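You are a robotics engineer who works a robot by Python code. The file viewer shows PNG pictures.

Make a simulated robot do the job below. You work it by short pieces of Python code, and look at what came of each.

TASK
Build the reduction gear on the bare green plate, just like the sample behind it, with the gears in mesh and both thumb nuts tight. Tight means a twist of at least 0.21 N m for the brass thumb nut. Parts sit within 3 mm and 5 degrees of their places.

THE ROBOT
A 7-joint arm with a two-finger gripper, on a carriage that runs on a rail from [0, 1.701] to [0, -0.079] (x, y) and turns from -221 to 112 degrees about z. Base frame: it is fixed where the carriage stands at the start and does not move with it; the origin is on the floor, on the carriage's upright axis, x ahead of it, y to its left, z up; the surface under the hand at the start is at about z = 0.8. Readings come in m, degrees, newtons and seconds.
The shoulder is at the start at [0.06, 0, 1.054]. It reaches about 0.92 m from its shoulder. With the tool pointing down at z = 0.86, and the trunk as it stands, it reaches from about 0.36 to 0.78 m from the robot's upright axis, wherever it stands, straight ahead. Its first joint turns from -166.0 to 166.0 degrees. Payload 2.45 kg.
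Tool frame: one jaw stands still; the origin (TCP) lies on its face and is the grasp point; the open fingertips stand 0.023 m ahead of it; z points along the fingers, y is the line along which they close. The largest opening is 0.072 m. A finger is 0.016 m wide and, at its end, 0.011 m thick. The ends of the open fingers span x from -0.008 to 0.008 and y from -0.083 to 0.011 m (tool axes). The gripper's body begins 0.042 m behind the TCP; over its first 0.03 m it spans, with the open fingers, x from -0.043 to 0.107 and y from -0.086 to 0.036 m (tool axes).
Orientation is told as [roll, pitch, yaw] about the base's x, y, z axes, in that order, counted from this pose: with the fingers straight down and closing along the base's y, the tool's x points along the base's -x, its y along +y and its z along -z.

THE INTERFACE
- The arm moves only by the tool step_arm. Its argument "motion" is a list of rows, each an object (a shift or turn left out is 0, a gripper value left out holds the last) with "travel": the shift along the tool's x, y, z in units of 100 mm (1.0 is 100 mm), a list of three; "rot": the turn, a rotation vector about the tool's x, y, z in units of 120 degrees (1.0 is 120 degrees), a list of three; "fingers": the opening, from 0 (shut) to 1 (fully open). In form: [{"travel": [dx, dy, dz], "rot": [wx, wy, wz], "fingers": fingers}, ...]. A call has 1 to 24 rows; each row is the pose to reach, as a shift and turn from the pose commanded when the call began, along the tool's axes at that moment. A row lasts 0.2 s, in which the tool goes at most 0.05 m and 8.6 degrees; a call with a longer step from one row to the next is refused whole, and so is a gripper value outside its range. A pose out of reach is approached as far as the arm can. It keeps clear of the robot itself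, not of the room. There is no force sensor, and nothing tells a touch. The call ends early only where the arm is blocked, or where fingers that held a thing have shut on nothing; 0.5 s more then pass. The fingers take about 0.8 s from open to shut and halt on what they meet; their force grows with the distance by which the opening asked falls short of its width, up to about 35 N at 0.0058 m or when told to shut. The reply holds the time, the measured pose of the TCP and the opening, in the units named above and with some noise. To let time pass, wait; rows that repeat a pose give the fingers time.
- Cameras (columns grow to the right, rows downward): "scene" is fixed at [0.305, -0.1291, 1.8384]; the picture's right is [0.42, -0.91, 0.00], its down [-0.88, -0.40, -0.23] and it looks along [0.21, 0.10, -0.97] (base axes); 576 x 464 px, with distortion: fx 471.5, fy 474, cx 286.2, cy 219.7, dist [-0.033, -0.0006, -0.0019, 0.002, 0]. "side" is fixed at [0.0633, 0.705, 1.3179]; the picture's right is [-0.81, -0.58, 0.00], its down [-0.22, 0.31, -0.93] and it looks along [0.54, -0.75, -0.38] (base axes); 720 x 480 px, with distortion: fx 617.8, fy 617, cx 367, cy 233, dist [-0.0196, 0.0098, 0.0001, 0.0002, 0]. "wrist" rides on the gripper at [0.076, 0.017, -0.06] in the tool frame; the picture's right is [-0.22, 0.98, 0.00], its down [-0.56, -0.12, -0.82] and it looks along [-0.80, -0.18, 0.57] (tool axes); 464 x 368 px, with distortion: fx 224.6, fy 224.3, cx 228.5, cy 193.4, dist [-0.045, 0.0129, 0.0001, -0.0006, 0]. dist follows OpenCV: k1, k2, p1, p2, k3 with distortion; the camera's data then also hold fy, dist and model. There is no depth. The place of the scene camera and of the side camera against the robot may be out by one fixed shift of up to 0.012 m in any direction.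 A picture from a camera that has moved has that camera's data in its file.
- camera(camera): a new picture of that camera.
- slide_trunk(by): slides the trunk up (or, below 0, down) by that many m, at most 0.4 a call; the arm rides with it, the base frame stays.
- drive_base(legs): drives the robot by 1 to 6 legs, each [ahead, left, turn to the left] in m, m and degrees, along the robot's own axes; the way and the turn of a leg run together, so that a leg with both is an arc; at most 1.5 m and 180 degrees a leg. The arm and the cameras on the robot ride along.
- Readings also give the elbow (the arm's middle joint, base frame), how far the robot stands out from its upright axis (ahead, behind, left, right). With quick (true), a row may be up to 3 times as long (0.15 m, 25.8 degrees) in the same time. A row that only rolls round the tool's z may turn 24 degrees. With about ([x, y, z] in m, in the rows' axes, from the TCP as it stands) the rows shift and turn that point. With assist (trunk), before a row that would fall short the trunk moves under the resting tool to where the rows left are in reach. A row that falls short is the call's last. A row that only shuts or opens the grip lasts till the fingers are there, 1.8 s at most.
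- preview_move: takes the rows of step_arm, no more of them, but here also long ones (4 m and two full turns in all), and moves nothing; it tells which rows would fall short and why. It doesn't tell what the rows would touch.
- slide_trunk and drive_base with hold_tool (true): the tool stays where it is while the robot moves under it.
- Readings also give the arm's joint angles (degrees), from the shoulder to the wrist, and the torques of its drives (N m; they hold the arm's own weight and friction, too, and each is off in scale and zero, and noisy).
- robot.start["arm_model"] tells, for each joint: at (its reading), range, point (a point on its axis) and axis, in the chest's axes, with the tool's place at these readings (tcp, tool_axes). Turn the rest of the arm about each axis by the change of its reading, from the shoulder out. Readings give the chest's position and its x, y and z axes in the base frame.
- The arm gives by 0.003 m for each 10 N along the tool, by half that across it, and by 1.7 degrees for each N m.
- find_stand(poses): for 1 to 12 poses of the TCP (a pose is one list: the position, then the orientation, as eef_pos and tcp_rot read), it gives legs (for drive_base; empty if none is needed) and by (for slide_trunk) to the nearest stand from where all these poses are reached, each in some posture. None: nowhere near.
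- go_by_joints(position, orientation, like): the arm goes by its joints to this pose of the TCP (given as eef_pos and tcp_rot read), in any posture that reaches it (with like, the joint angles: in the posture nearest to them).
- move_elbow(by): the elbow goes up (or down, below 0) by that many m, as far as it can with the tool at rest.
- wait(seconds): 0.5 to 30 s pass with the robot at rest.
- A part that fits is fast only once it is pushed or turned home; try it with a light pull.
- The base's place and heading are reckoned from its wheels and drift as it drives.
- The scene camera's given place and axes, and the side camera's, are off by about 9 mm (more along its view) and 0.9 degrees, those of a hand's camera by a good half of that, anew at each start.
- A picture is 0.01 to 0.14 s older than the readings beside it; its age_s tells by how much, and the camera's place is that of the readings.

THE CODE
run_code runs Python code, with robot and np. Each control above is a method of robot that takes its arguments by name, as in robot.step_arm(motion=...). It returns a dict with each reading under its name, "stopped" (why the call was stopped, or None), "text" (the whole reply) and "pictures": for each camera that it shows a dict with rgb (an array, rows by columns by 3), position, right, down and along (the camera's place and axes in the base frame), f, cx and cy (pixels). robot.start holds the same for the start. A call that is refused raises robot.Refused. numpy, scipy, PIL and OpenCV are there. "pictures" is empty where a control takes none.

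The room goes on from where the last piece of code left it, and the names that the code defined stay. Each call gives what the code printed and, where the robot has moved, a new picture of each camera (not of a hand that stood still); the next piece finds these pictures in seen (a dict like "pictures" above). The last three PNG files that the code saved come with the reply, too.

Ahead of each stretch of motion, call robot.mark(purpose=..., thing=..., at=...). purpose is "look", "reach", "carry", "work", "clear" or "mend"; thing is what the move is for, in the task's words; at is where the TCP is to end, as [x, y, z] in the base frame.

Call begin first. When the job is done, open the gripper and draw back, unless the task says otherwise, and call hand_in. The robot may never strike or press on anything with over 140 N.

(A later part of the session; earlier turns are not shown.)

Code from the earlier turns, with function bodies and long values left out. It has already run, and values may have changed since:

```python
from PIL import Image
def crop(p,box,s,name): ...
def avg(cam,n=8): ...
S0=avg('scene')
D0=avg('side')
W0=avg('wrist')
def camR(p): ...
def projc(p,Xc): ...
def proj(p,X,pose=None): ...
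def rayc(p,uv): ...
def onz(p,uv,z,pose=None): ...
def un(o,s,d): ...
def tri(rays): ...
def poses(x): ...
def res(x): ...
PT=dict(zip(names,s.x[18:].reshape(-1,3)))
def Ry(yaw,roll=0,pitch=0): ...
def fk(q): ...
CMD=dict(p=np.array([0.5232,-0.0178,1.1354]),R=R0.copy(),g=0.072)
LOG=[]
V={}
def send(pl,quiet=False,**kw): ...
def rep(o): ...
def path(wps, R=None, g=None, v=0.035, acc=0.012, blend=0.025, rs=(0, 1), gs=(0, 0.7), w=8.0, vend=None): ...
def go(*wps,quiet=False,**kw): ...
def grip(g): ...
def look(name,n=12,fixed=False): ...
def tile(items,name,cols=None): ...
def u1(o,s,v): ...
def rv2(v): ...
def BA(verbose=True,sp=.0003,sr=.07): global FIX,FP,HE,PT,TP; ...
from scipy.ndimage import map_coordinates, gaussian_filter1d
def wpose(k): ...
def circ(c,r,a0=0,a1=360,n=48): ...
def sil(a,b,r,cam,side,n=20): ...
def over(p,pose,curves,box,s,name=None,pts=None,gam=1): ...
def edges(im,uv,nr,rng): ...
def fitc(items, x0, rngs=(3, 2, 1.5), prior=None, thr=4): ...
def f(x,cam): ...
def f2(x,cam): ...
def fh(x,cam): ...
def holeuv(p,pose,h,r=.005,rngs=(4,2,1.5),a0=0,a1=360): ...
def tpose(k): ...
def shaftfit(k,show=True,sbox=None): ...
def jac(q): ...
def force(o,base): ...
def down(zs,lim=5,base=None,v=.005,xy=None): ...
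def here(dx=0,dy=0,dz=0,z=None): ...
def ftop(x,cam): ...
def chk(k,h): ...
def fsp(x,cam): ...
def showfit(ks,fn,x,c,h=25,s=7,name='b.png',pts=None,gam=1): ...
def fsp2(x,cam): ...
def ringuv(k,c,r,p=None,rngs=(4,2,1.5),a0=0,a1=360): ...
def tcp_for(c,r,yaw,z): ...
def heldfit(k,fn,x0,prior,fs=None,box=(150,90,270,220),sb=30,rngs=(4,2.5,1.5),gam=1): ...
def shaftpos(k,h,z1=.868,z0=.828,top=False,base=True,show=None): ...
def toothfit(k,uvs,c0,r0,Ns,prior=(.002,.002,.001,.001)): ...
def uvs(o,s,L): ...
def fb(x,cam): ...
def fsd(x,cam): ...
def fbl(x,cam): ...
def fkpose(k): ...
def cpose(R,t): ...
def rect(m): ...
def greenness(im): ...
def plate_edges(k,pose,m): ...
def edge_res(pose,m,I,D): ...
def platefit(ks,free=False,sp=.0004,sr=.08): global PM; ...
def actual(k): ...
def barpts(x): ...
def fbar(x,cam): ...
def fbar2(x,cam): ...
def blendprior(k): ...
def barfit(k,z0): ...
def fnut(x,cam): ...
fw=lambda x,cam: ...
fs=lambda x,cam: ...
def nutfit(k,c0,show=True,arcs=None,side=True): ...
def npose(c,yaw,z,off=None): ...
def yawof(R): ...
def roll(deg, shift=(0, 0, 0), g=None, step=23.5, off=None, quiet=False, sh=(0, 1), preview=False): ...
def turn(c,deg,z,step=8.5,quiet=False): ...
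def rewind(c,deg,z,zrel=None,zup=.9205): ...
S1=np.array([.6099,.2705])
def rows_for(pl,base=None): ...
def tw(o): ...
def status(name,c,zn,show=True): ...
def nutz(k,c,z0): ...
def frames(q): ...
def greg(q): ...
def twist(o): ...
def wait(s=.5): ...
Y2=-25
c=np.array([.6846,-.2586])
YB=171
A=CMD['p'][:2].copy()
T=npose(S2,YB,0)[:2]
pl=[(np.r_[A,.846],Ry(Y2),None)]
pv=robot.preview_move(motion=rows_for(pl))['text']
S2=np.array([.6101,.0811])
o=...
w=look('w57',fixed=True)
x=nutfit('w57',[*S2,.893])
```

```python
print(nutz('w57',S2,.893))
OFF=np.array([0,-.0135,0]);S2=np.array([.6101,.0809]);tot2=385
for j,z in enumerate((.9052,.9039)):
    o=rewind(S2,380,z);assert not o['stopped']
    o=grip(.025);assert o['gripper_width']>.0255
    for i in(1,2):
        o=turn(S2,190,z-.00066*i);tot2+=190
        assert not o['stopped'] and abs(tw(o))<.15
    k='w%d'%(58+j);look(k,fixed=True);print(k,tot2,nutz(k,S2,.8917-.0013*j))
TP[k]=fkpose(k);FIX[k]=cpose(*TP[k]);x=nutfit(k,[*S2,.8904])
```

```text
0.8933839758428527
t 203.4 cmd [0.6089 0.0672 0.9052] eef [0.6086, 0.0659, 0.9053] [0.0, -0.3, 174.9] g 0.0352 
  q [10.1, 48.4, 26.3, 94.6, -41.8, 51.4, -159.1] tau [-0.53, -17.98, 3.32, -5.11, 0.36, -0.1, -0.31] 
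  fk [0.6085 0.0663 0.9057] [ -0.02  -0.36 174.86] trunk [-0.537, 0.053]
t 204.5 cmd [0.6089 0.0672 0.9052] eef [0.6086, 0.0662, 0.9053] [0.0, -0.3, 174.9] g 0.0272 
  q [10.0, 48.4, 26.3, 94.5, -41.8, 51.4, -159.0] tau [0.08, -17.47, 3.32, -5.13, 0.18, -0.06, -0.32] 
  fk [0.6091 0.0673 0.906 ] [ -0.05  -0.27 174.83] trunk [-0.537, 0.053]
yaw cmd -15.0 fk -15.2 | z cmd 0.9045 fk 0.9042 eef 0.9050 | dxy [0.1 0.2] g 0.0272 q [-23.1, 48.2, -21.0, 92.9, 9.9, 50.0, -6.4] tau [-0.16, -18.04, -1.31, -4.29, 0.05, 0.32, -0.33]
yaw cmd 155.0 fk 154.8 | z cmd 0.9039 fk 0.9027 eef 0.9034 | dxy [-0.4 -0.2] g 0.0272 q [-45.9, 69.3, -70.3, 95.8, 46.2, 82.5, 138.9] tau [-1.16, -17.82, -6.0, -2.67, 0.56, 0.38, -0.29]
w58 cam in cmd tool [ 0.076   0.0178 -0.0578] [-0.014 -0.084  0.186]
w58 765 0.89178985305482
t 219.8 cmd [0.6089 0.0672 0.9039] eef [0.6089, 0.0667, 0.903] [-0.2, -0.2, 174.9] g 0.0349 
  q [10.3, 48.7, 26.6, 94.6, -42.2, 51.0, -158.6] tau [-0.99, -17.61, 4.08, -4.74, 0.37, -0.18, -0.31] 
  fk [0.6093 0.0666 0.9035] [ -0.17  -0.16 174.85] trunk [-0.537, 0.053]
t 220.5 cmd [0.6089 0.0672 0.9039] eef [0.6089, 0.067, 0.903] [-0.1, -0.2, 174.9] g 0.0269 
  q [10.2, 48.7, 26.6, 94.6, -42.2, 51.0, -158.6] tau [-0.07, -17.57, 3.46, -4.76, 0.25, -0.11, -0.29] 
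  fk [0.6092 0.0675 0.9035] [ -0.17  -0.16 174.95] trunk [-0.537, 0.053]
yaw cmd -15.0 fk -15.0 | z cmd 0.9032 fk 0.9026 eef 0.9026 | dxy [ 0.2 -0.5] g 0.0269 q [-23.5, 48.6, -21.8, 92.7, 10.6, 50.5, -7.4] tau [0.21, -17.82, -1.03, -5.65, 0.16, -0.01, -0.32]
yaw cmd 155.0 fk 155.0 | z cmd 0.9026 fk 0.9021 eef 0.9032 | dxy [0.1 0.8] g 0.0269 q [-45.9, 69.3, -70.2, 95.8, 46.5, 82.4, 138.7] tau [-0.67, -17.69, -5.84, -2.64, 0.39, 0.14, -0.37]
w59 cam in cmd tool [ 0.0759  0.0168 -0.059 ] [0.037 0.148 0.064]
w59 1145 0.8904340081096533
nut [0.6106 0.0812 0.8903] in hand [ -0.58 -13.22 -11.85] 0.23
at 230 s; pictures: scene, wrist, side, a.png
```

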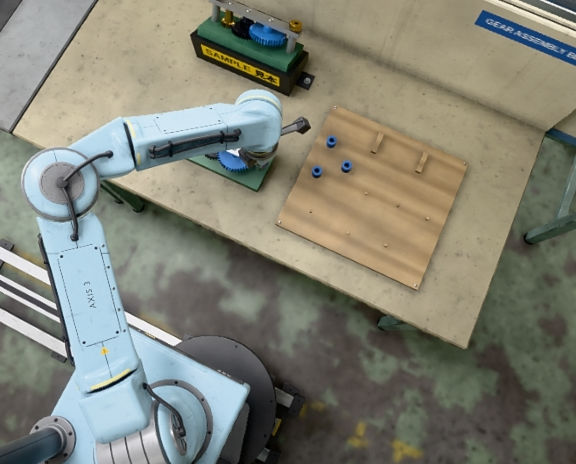

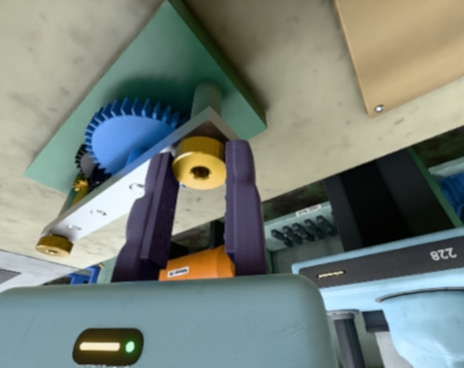

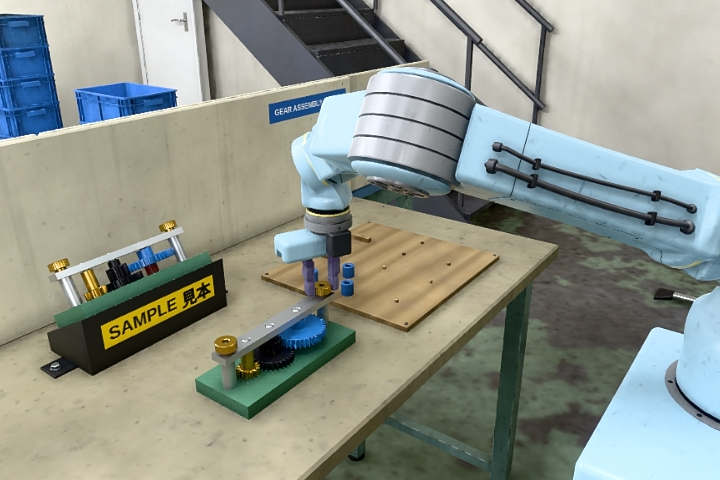

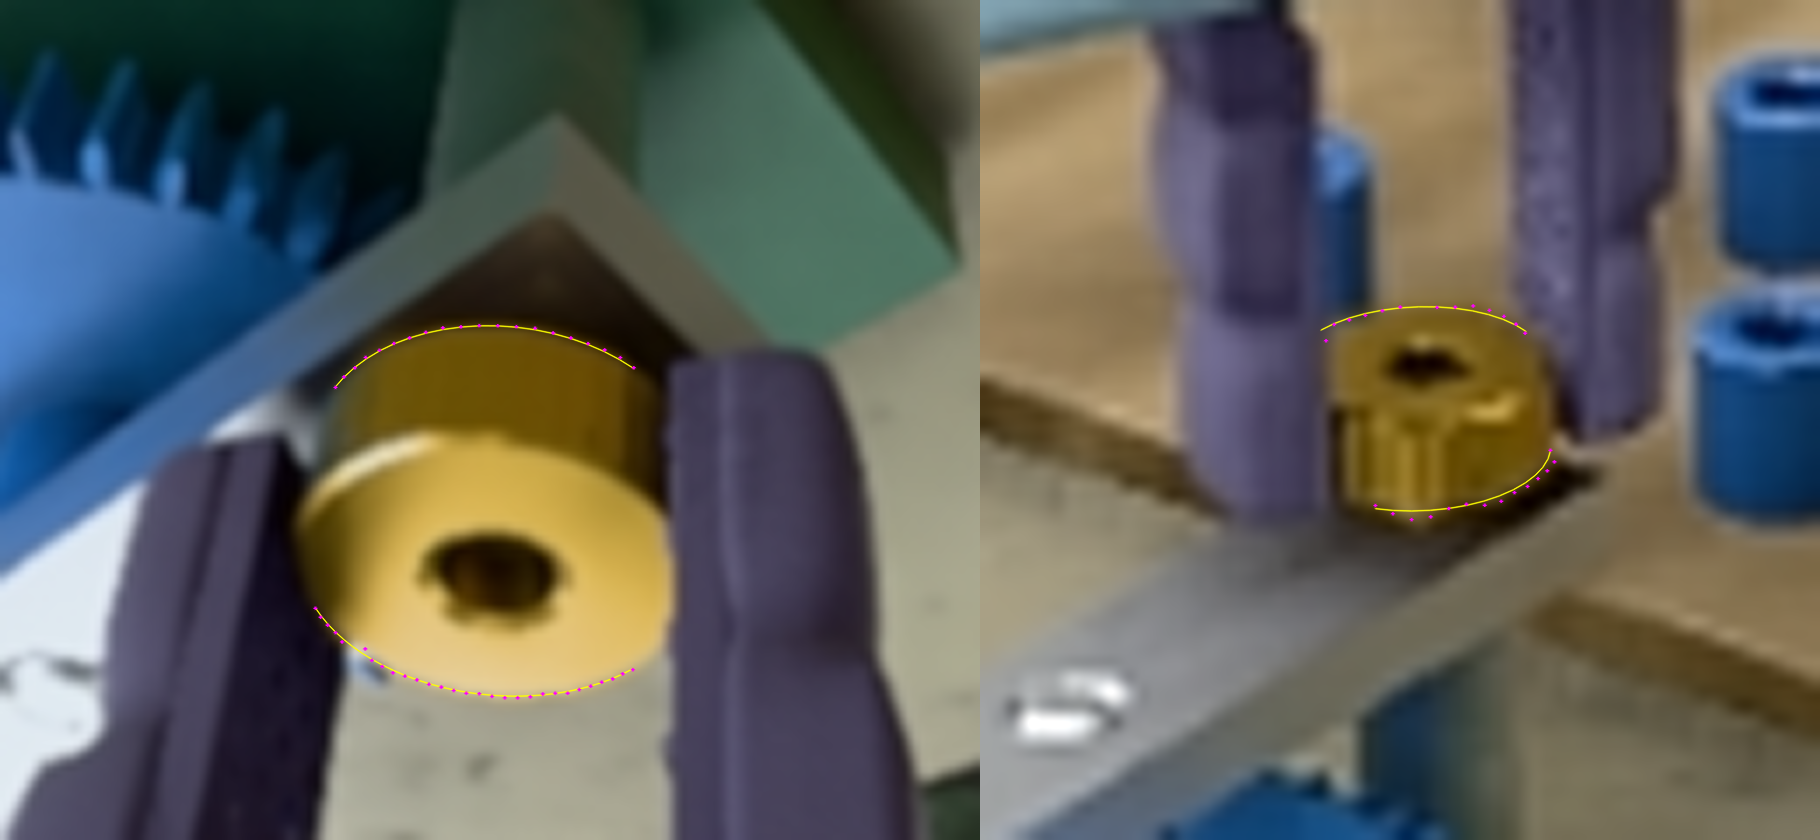

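```python
z=.9026;o=rewind(S2,380,z);assert not o['stopped']
o=grip(0);t4=0
for d in(200,51,25,17,17,17,17,17,17):
    t4+=d;o=turn(S2,d,z-.00125*min(t4,310)/360);print('   ',t4,twist(o).round(2))
    if o['stopped'] or -twist(o)[5]>.32: break
w=look('w60',fixed=True);print(nutz('w60',S2,.8893))
crop(w,(130,90,270,210),7,'a.png')
```

```text
t 235.7 cmd [0.6089 0.0672 0.9026] eef [0.6086, 0.0671, 0.9022] [0.1, 0.0, 174.8] g 0.0354 
  q [9.4, 48.5, 25.4, 94.7, -41.4, 50.3, -158.8] tau [-0.39, -17.95, 3.51, -4.86, 0.33, -0.22, -0.3] 
  fk [0.6096 0.0673 0.9025] [  0.09   0.13 174.96] trunk [-0.537, 0.053]
t 236.4 cmd [0.6089 0.0672 0.9026] eef [0.609, 0.0674, 0.9017] [0.0, 0.0, 174.9] g 0.0263 
  q [9.4, 48.6, 25.4, 94.7, -41.3, 50.2, -158.8] tau [1.19, -18.19, 2.54, -4.62, -0.01, -0.03, -0.34] 
  fk [0.6095 0.0676 0.9015] [ -0.     0.07 174.94] trunk [-0.537, 0.053]
yaw cmd -25.0 fk -25.0 | z cmd 0.9019 fk 0.9010 eef 0.9019 | dxy [-0.8  0.5] g 0.0263 q [-25.6, 49.6, -25.3, 92.4, 14.1, 51.7, -0.6] tau [-0.38, -18.05, -1.61, -5.63, 0.39, -0.1, -0.33]
    200 [ 1.58  0.3  -0.18  0.25  0.09 -0.01]
yaw cmd -76.0 fk -76.0 | z cmd 0.9017 fk 0.9006 eef 0.9001 | dxy [-0.5  0.3] g 0.0263 q [-31.9, 54.0, -38.5, 90.9, 25.5, 58.5, 37.9] tau [0.63, -17.86, -3.35, -5.46, -0.02, -0.22, -0.31]
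    251 [ 1.99 -1.29  0.26  0.01  0.2  -0.01]
yaw cmd -101.0 fk -101.2 | z cmd 0.9016 fk 0.9007 eef 0.9008 | dxy [-0.7  0.2] g 0.0263 q [-35.3, 56.8, -46.0, 91.2, 31.5, 62.8, 56.2] tau [0.07, -17.93, -3.81, -4.1, 0.15, 0.35, -0.36]
    276 [-1.25 -0.9   1.    0.29  0.09  0.03]
yaw cmd -118.0 fk -118.0 | z cmd 0.9016 fk 0.9005 eef 0.9005 | dxy [-0.4 -0.1] g 0.0263 q [-37.1, 58.6, -50.2, 91.6, 34.6, 65.4, 69.2] tau [0.22, -18.13, -4.38, -4.49, 0.25, 0.23, -0.3]
    293 [ 0.07 -0.84  1.34  0.23  0.12 -0.02]
yaw cmd -135.0 fk -134.7 | z cmd 0.9015 fk 0.9006 eef 0.9009 | dxy [-0.2  0.8] g 0.0263 q [-38.9, 60.4, -54.2, 92.2, 37.4, 68.2, 82.4] tau [0.03, -17.74, -5.02, -4.02, 0.43, 0.12, -0.12]
    310 [ 0.36 -0.84  0.51  0.14 -0.02 -0.2 ]
yaw cmd -152.0 fk -151.2 | z cmd 0.9015 fk 0.9009 eef 0.9009 | dxy [-0.2 -0. ] g 0.0263 q [-40.9, 62.7, -58.9, 93.1, 40.5, 71.7, 94.7] tau [0.96, -18.21, -5.04, -2.55, 0.27, 0.58, -0.01]
    327 [-2.87 -1.64  1.53  0.4  -0.02 -0.35]
w60 cam in cmd tool [ 0.0776  0.015  -0.0584] [-0.174  0.23  -0.774]
0.8853880680386287
at 246 s; pictures: scene, wrist, side, a.png
```

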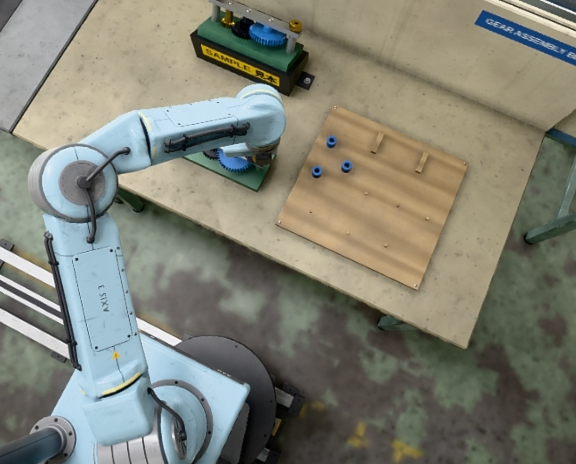

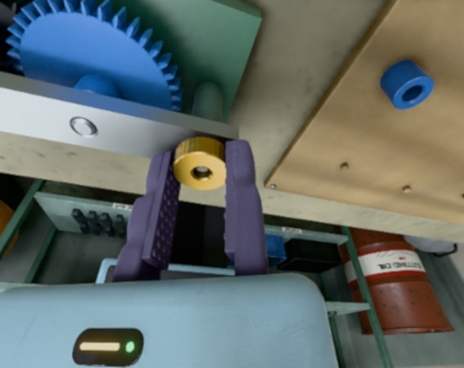

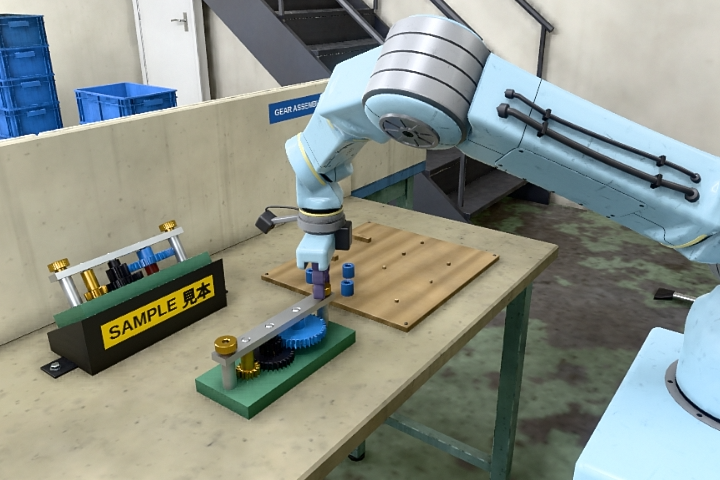

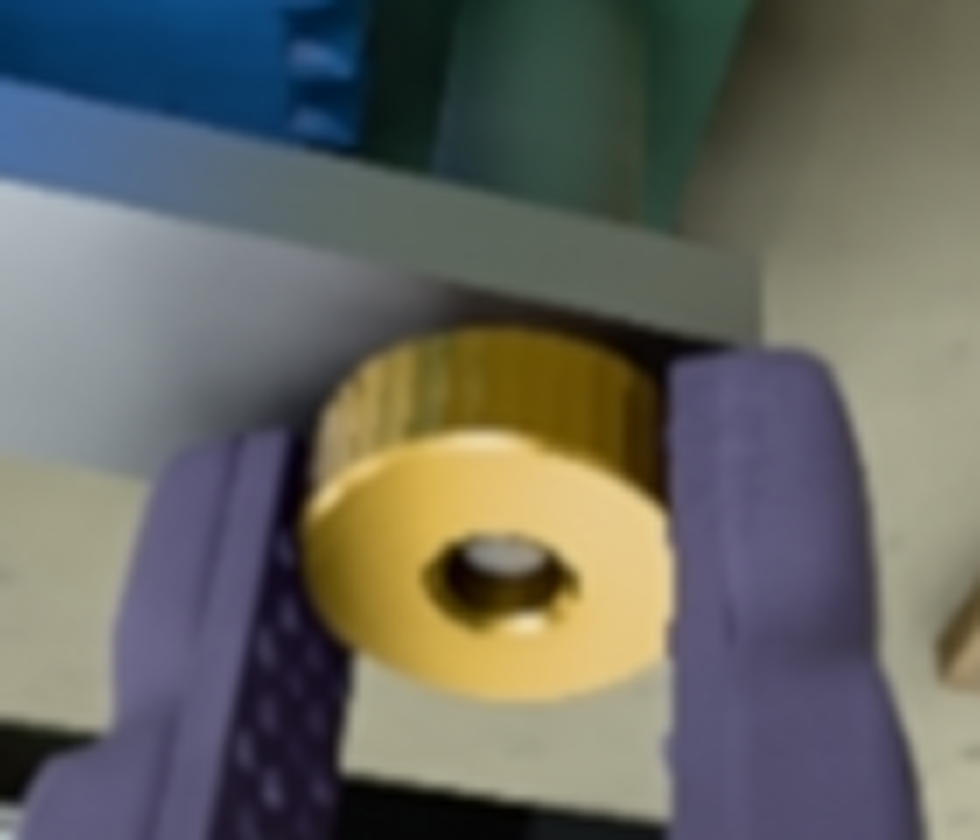

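```python
o=turn(S2,10,CMD['p'][2]);print(twist(o).round(2))
o=wait();print(twist(o).round(2))
```

```text
yaw cmd -162.0 fk -161.2 | z cmd 0.9015 fk 0.9010 eef 0.9022 | dxy [ 0.5 -0. ] g 0.0269 q [-41.8, 63.9, -61.1, 93.5, 41.9, 73.6, 102.7] tau [-0.62, -17.43, -5.02, -3.1, 0.49, 0.51, -0.05]
[-1.71  0.26  0.51  0.18 -0.06 -0.29]
t 247.3 cmd [0.6143 0.0681 0.9015] eef [0.6148, 0.0682, 0.9022] [0.0, 0.1, -161.6] g 0.0269 
  q [-41.9, 63.9, -61.2, 93.5, 41.9, 73.7, 102.9] tau [-0.19, -17.48, -5.05, -3.08, 0.31, 0.1, -0.14] 
  fk [0.6147 0.0687 0.9015] [   0.05    0.16 -161.44] trunk [-0.537, 0.053]
[-1.   -0.69 -0.14  0.06 -0.1  -0.18]
at 247 s; pictures: scene, wrist, side
```

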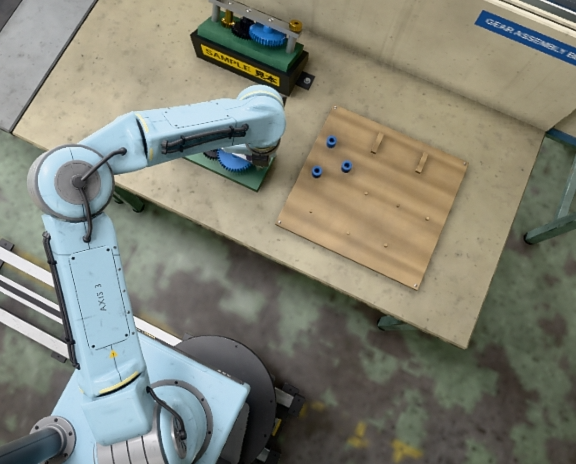

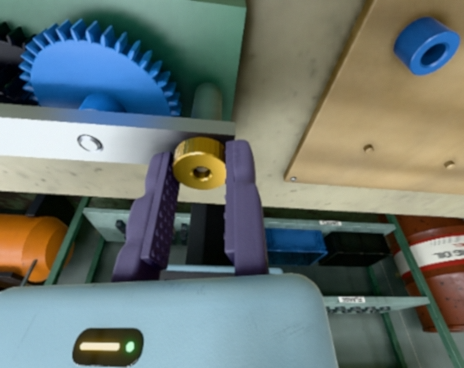

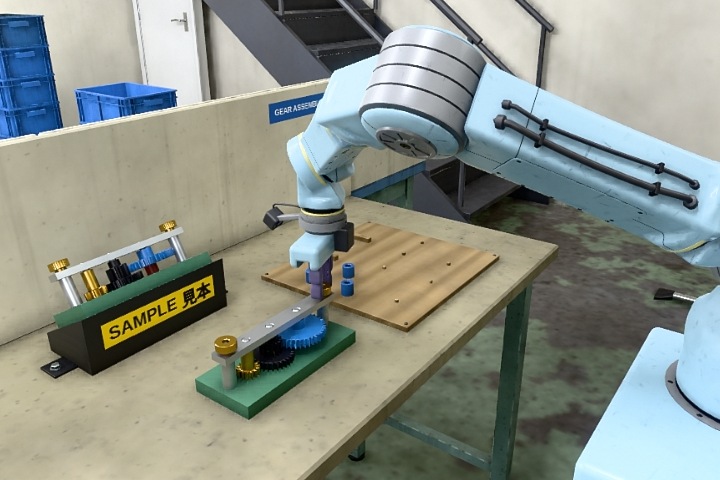

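```python
w=look('w61',n=40,fixed=True)
def unwrap_nut(k):
    TP[k]=fkpose(k);FIX[k]=cpose(*TP[k]);x=nutfit(k,[*(S2 if TP[k][1][1]<.17 else S1),.8892],show=False,side=False);yaw=yawof(TP[k][0])
    a=np.arange(115,225,.1);zs=np.linspace(-.009,-.002,40);im=[]
    for dz in zs:
        b=np.radians(a+yaw);U=proj(W0,x+np.c_[.014*np.cos(b),.014*np.sin(b),0*b+dz],FIX[k])
        im.append(np.stack([map_coordinates(V[k]['rgb'][...,c].astype(float),U[:,::-1].T,order=3) for c in range(3)],-1))
    im=np.array(im);pr=np.log(im.mean((0,2)));pr-=gaussian_filter1d(pr,50);return a,im,pr,yaw
rows=[]
for k in('w60','w61','w51','w52'):
    a,im,pr,yaw=unwrap_nut(k);Ns=np.arange(20,90);Fq=np.array([(pr*np.hanning(len(a))*np.exp(-1j*n*np.radians(a))).sum() for n in Ns]);i=np.argsort(-abs(Fq))[:3]
    print(k,round(yaw,1),Ns[i],abs(Fq[i]).round(1),np.degrees(np.angle(Fq[i])).round(0))
    rows+=[np.repeat(np.clip(im,0,255),2,0).astype(np.uint8),np.tile(np.clip(128+pr/pr.std()*50,0,255)[None,:,None],(50,1,3)).astype(np.uint8)]
Image.fromarray(np.vstack(rows)).save('a.png')
tile([(V[k],(165,125,235,195),10) for k in('w60','w61')],'b.png')
```

```text
w61 cam in cmd tool [ 0.0769  0.0159 -0.0589] [-0.142  0.191 -0.517]
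nut [0.6107 0.0804 0.8894] in hand [ -0.63 -12.76 -11.45] 0.27
w60 -151.2 [37 36 38] [12.7 12.6 11.2] [134. -54. -37.]
nut [0.6107 0.0813 0.8894] in hand [ -0.14 -13.29 -12.01] 0.19
w61 -161.4 [36 37 25] [8.  7.9 6.8] [-21. 165.  -4.]
nut [0.611  0.2702 0.89  ] in hand [ -1.58 -12.81 -11.88] 0.16
w51 166.0 [35 34 36] [10.8 10.6 10.5] [-167.  -16.   43.]
nut [0.611  0.2696 0.8898] in hand [ -1.71 -12.85 -11.86] 0.37
w52 150.0 [36 35 34] [16.2 16.1 15.7] [-41. 115. -89.]
at 247 s; pictures: a.png, b.png
```

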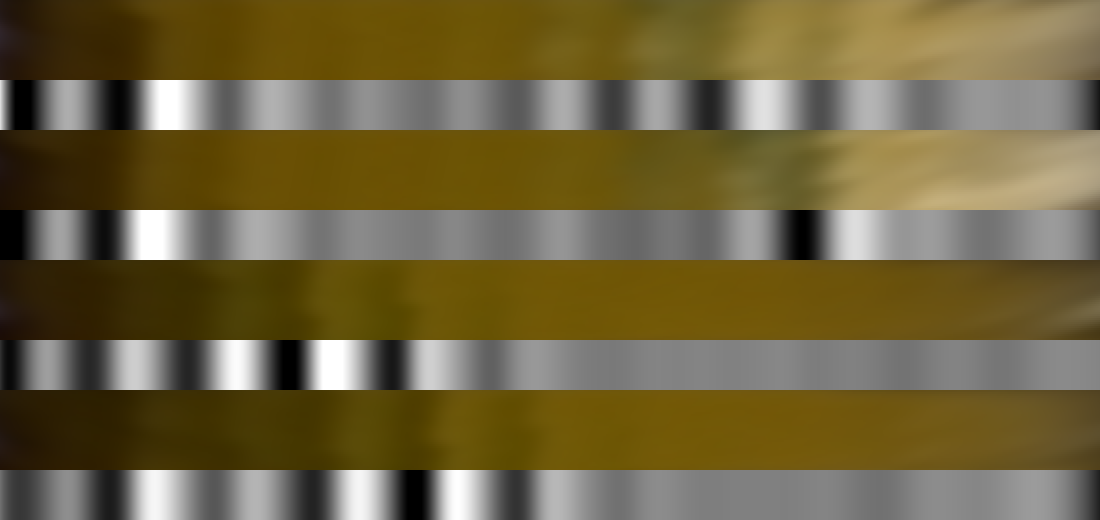

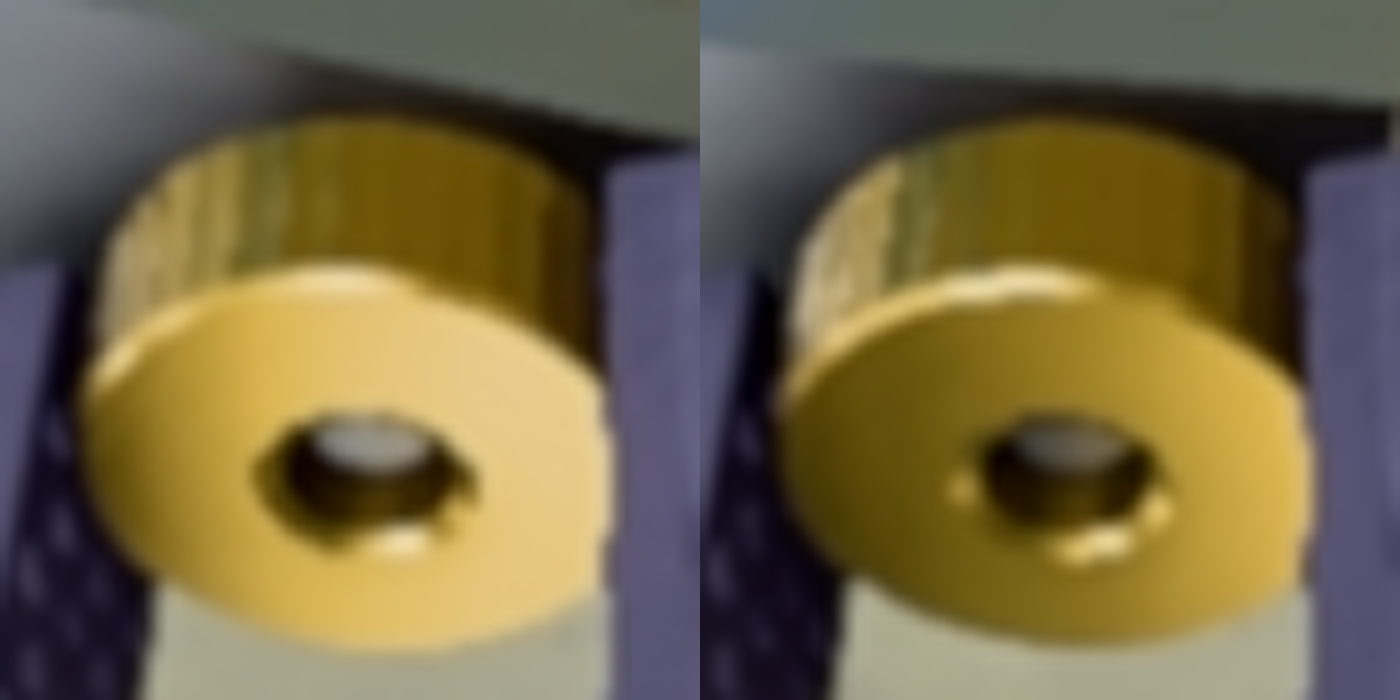

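```python
o=turn(S2,15,CMD['p'][2]);print(twist(o).round(2))
w=look('w62',n=40,fixed=True)
rows=[]
for k in('w60','w61','w62'):
    a,im,pr,yaw=unwrap_nut(k);Fq=(pr*np.hanning(len(a))*np.exp(-36j*np.radians(a))).sum()
    print(k,round(yaw,1),'knurl in hand',(-np.degrees(np.angle(Fq))/36)%10,'in room',(yaw-np.degrees(np.angle(Fq))/36)%10)
    rows+=[np.repeat(np.clip(im,0,255),2,0).astype(np.uint8),np.tile(np.clip(128+pr/pr.std()*50,0,255)[None,:,None],(50,1,3)).astype(np.uint8)]
Image.fromarray(np.vstack(rows)).save('a.png')
```

```text
yaw cmd -177.0 fk -176.4 | z cmd 0.9015 fk 0.9013 eef 0.9012 | dxy [0.1 0.4] g 0.0265 q [-43.3, 65.7, -64.4, 94.4, 43.8, 76.6, 114.9] tau [-0.47, -17.43, -5.41, -3.2, 0.36, 0.29, -0.1]
[-1.18  0.01  0.7   0.06 -0.01 -0.22]
w62 cam in cmd tool [ 0.077   0.0173 -0.059 ] [ 0.017  0.133 -0.58 ]
nut [0.6107 0.0804 0.8894] in hand [ -0.63 -12.76 -11.45] 0.27
w60 -151.2 knurl in hand 1.4874881458241915 in room 0.24958685901430044
nut [0.6107 0.0813 0.8894] in hand [ -0.14 -13.29 -12.01] 0.19
w61 -161.4 knurl in hand 0.5858345404321832 in room 9.14813588262001
nut [0.6107 0.0809 0.8893] in hand [ -0.64 -12.98 -12.08] 0.15
w62 -176.4 knurl in hand 5.5430130833328946 in room 9.134220054653838
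at 248 s; pictures: scene, wrist, side, a.png
```

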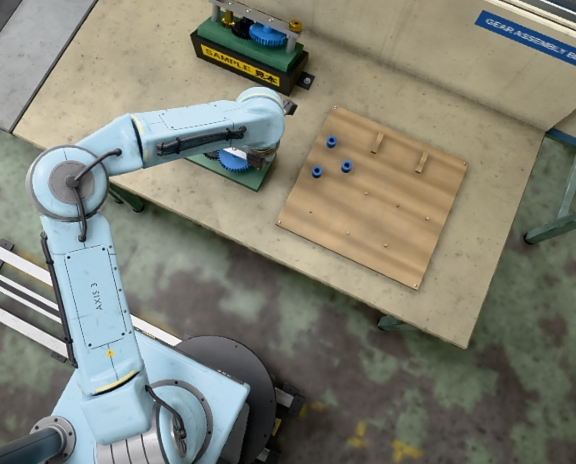

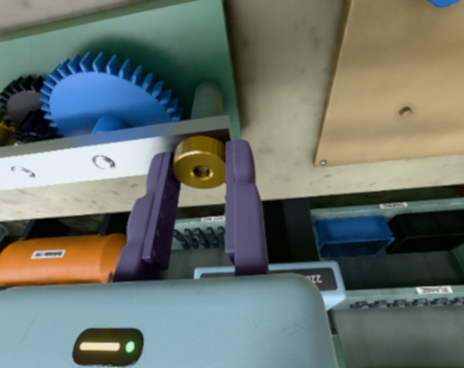

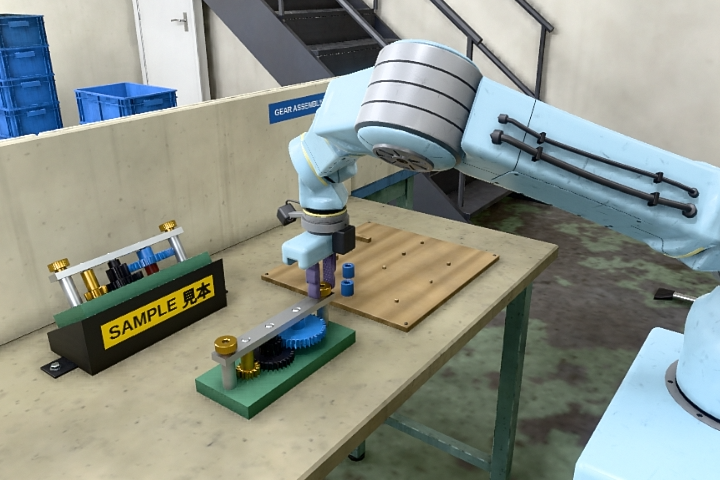

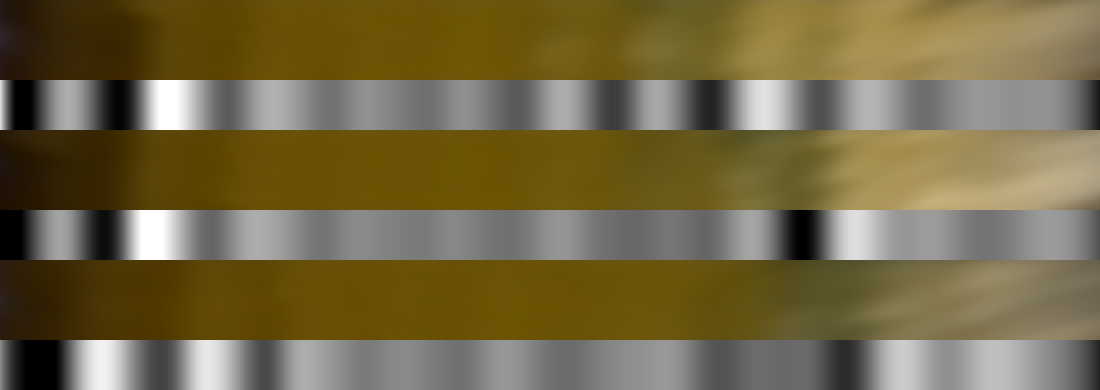

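```python
y0=yawof(CMD['R']);end=[.54,-.02,1.06]
robot.mark(purpose='clear',thing='second thumb nut',at=end)
o=grip(.04);print(twist(o).round(2))
out=OFF+[0,-.0018,0]
go(npose(S2,y0,.909,out),npose(S2,y0,.97,out),end,g=.072,gs=(.3,1),blend=.035)
w=look('w63',fixed=True)
print(nutz('w63',S1,.889),nutz('w63',S2,.889))
D1=avg('side',16);S1p=avg('scene',16)
crop(D1,(30,205,370,425),4,'a.png');crop(S1p,(155,0,325,200),5,'b.png')
d=lambda A,B:np.clip(np.abs(A['rgb'].astype(float)/A['rgb'].mean()-B['rgb'].astype(float)/B['rgb'].mean())*250,0,255).astype(np.uint8)
Image.fromarray(np.hstack([d(D1,D0)[:464],d(S1p,S0)])).save('c.png')
```

```text
t 248.7 cmd [0.6108 0.0674 0.9015] eef [0.6108, 0.0667, 0.9012] [0.0, 0.1, -177.0] g 0.0405 
  q [-43.4, 65.8, -64.5, 94.4, 43.8, 76.7, 115.3] tau [-1.27, -17.14, -5.23, -3.35, 0.49, 0.38, -0.3] 
  fk [0.6107 0.0683 0.9011] [  -0.07    0.04 -176.8 ] trunk [-0.537, 0.053]
[-1.35  0.85  0.37  0.14 -0.06 -0.03]
t 251.0 cmd [ 0.54 -0.02  1.06] eef [0.5414, -0.019, 1.059] [-0.1, 0.1, -177.0] g 0.0719 
  q [-44.4, 46.1, -75.2, 103.7, 24.3, 82.8, 107.5] tau [-0.55, -14.0, -4.43, -4.89, 0.21, 0.31, -0.29] 
  fk [ 0.5402 -0.0202  1.0597] [  -0.08    0.2  -176.87] trunk [-0.537, 0.053]
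w63 cam in cmd tool [ 0.0765  0.0159 -0.0579] [ 0.084  0.261 -0.157]
0.889146019791927 0.8896324962193756
at 251 s; pictures: scene, wrist, side, a.png, b.png, c.png
```

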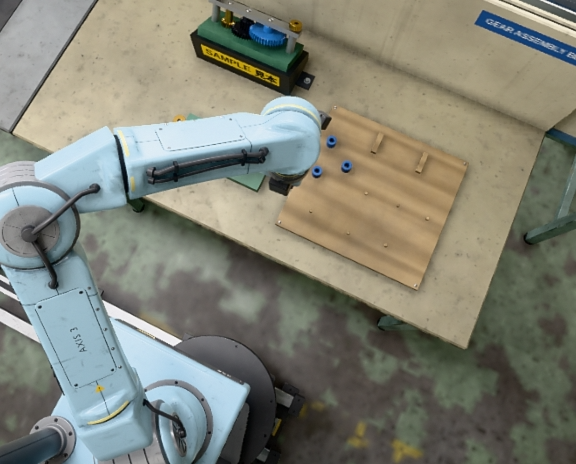

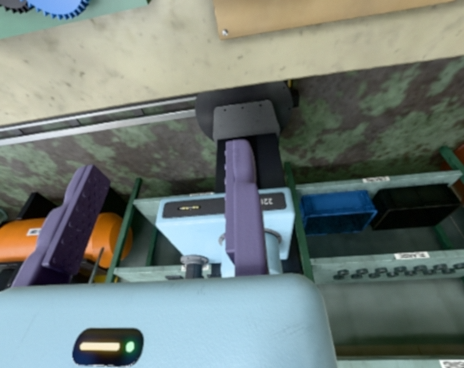

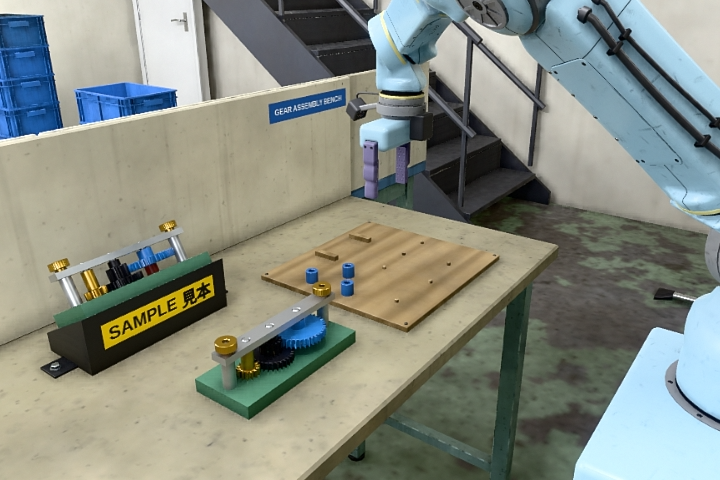

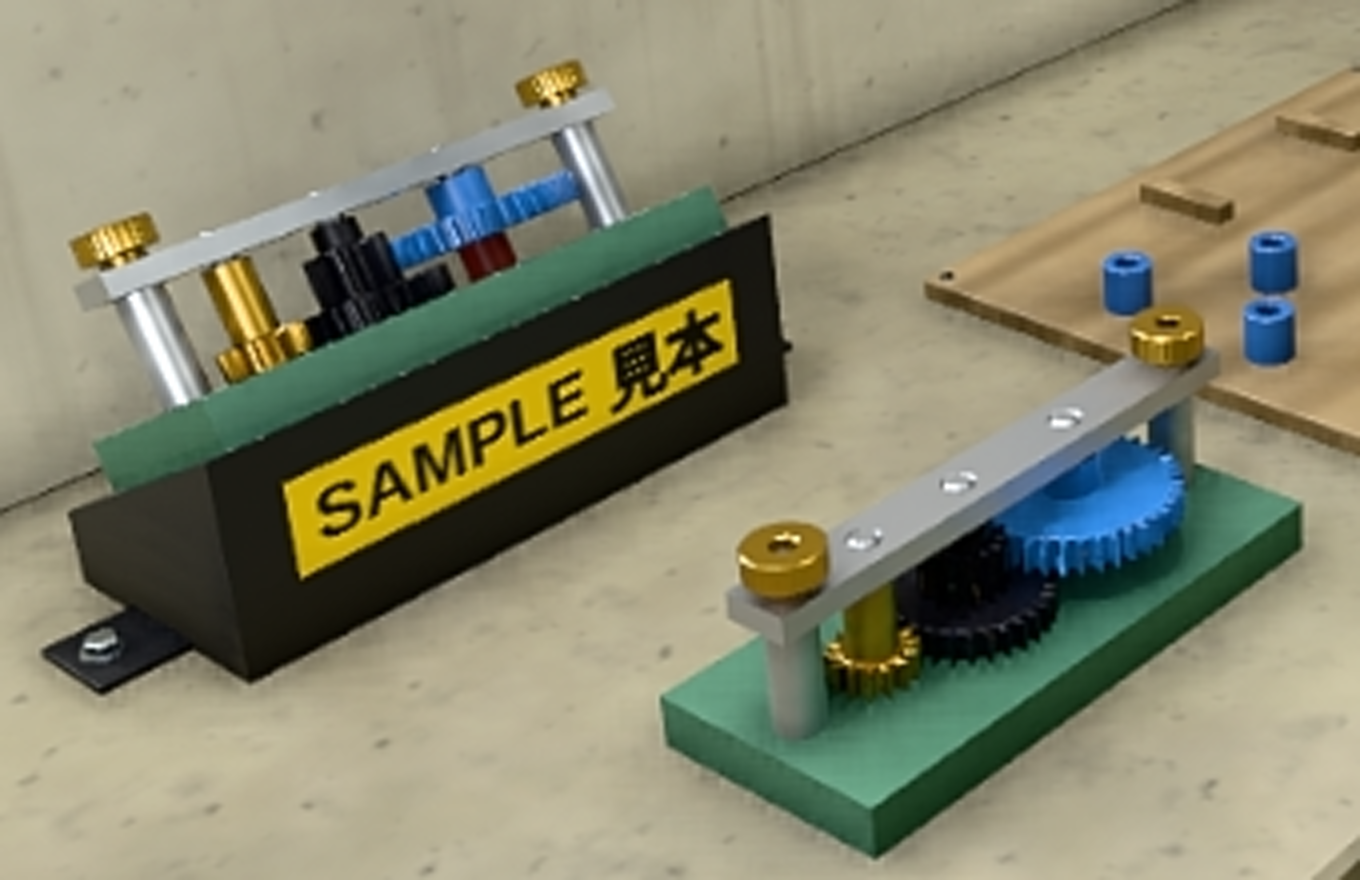

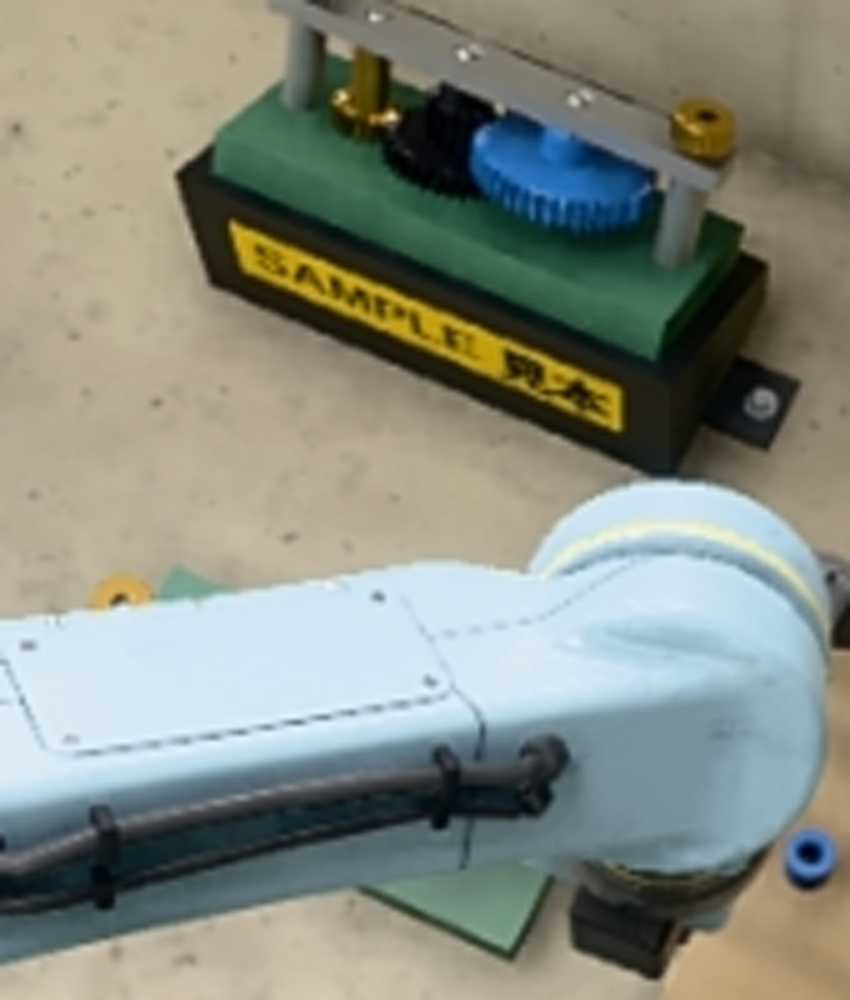

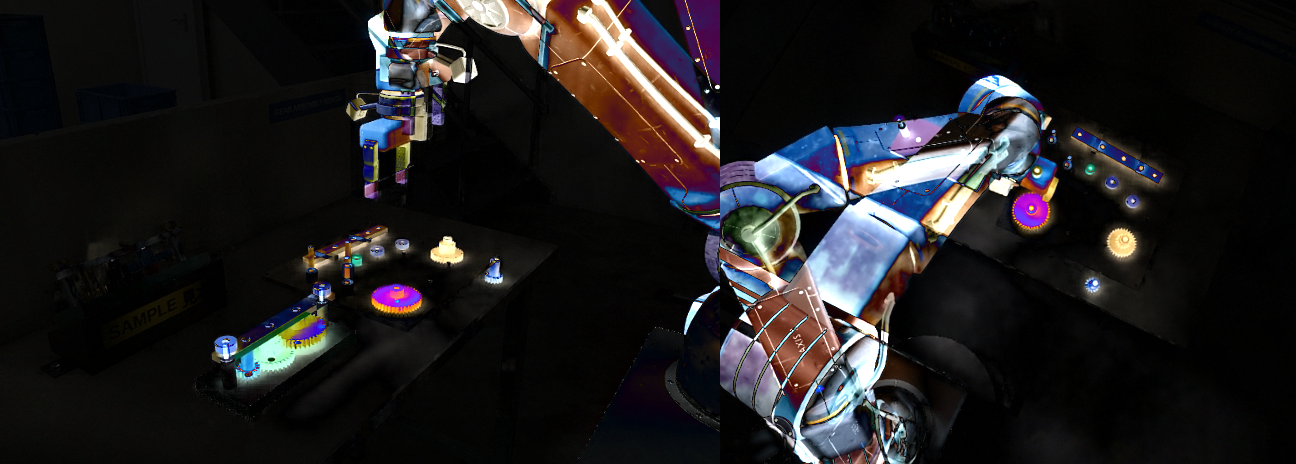

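Request:
hand_in()

```text
Handed in.
```

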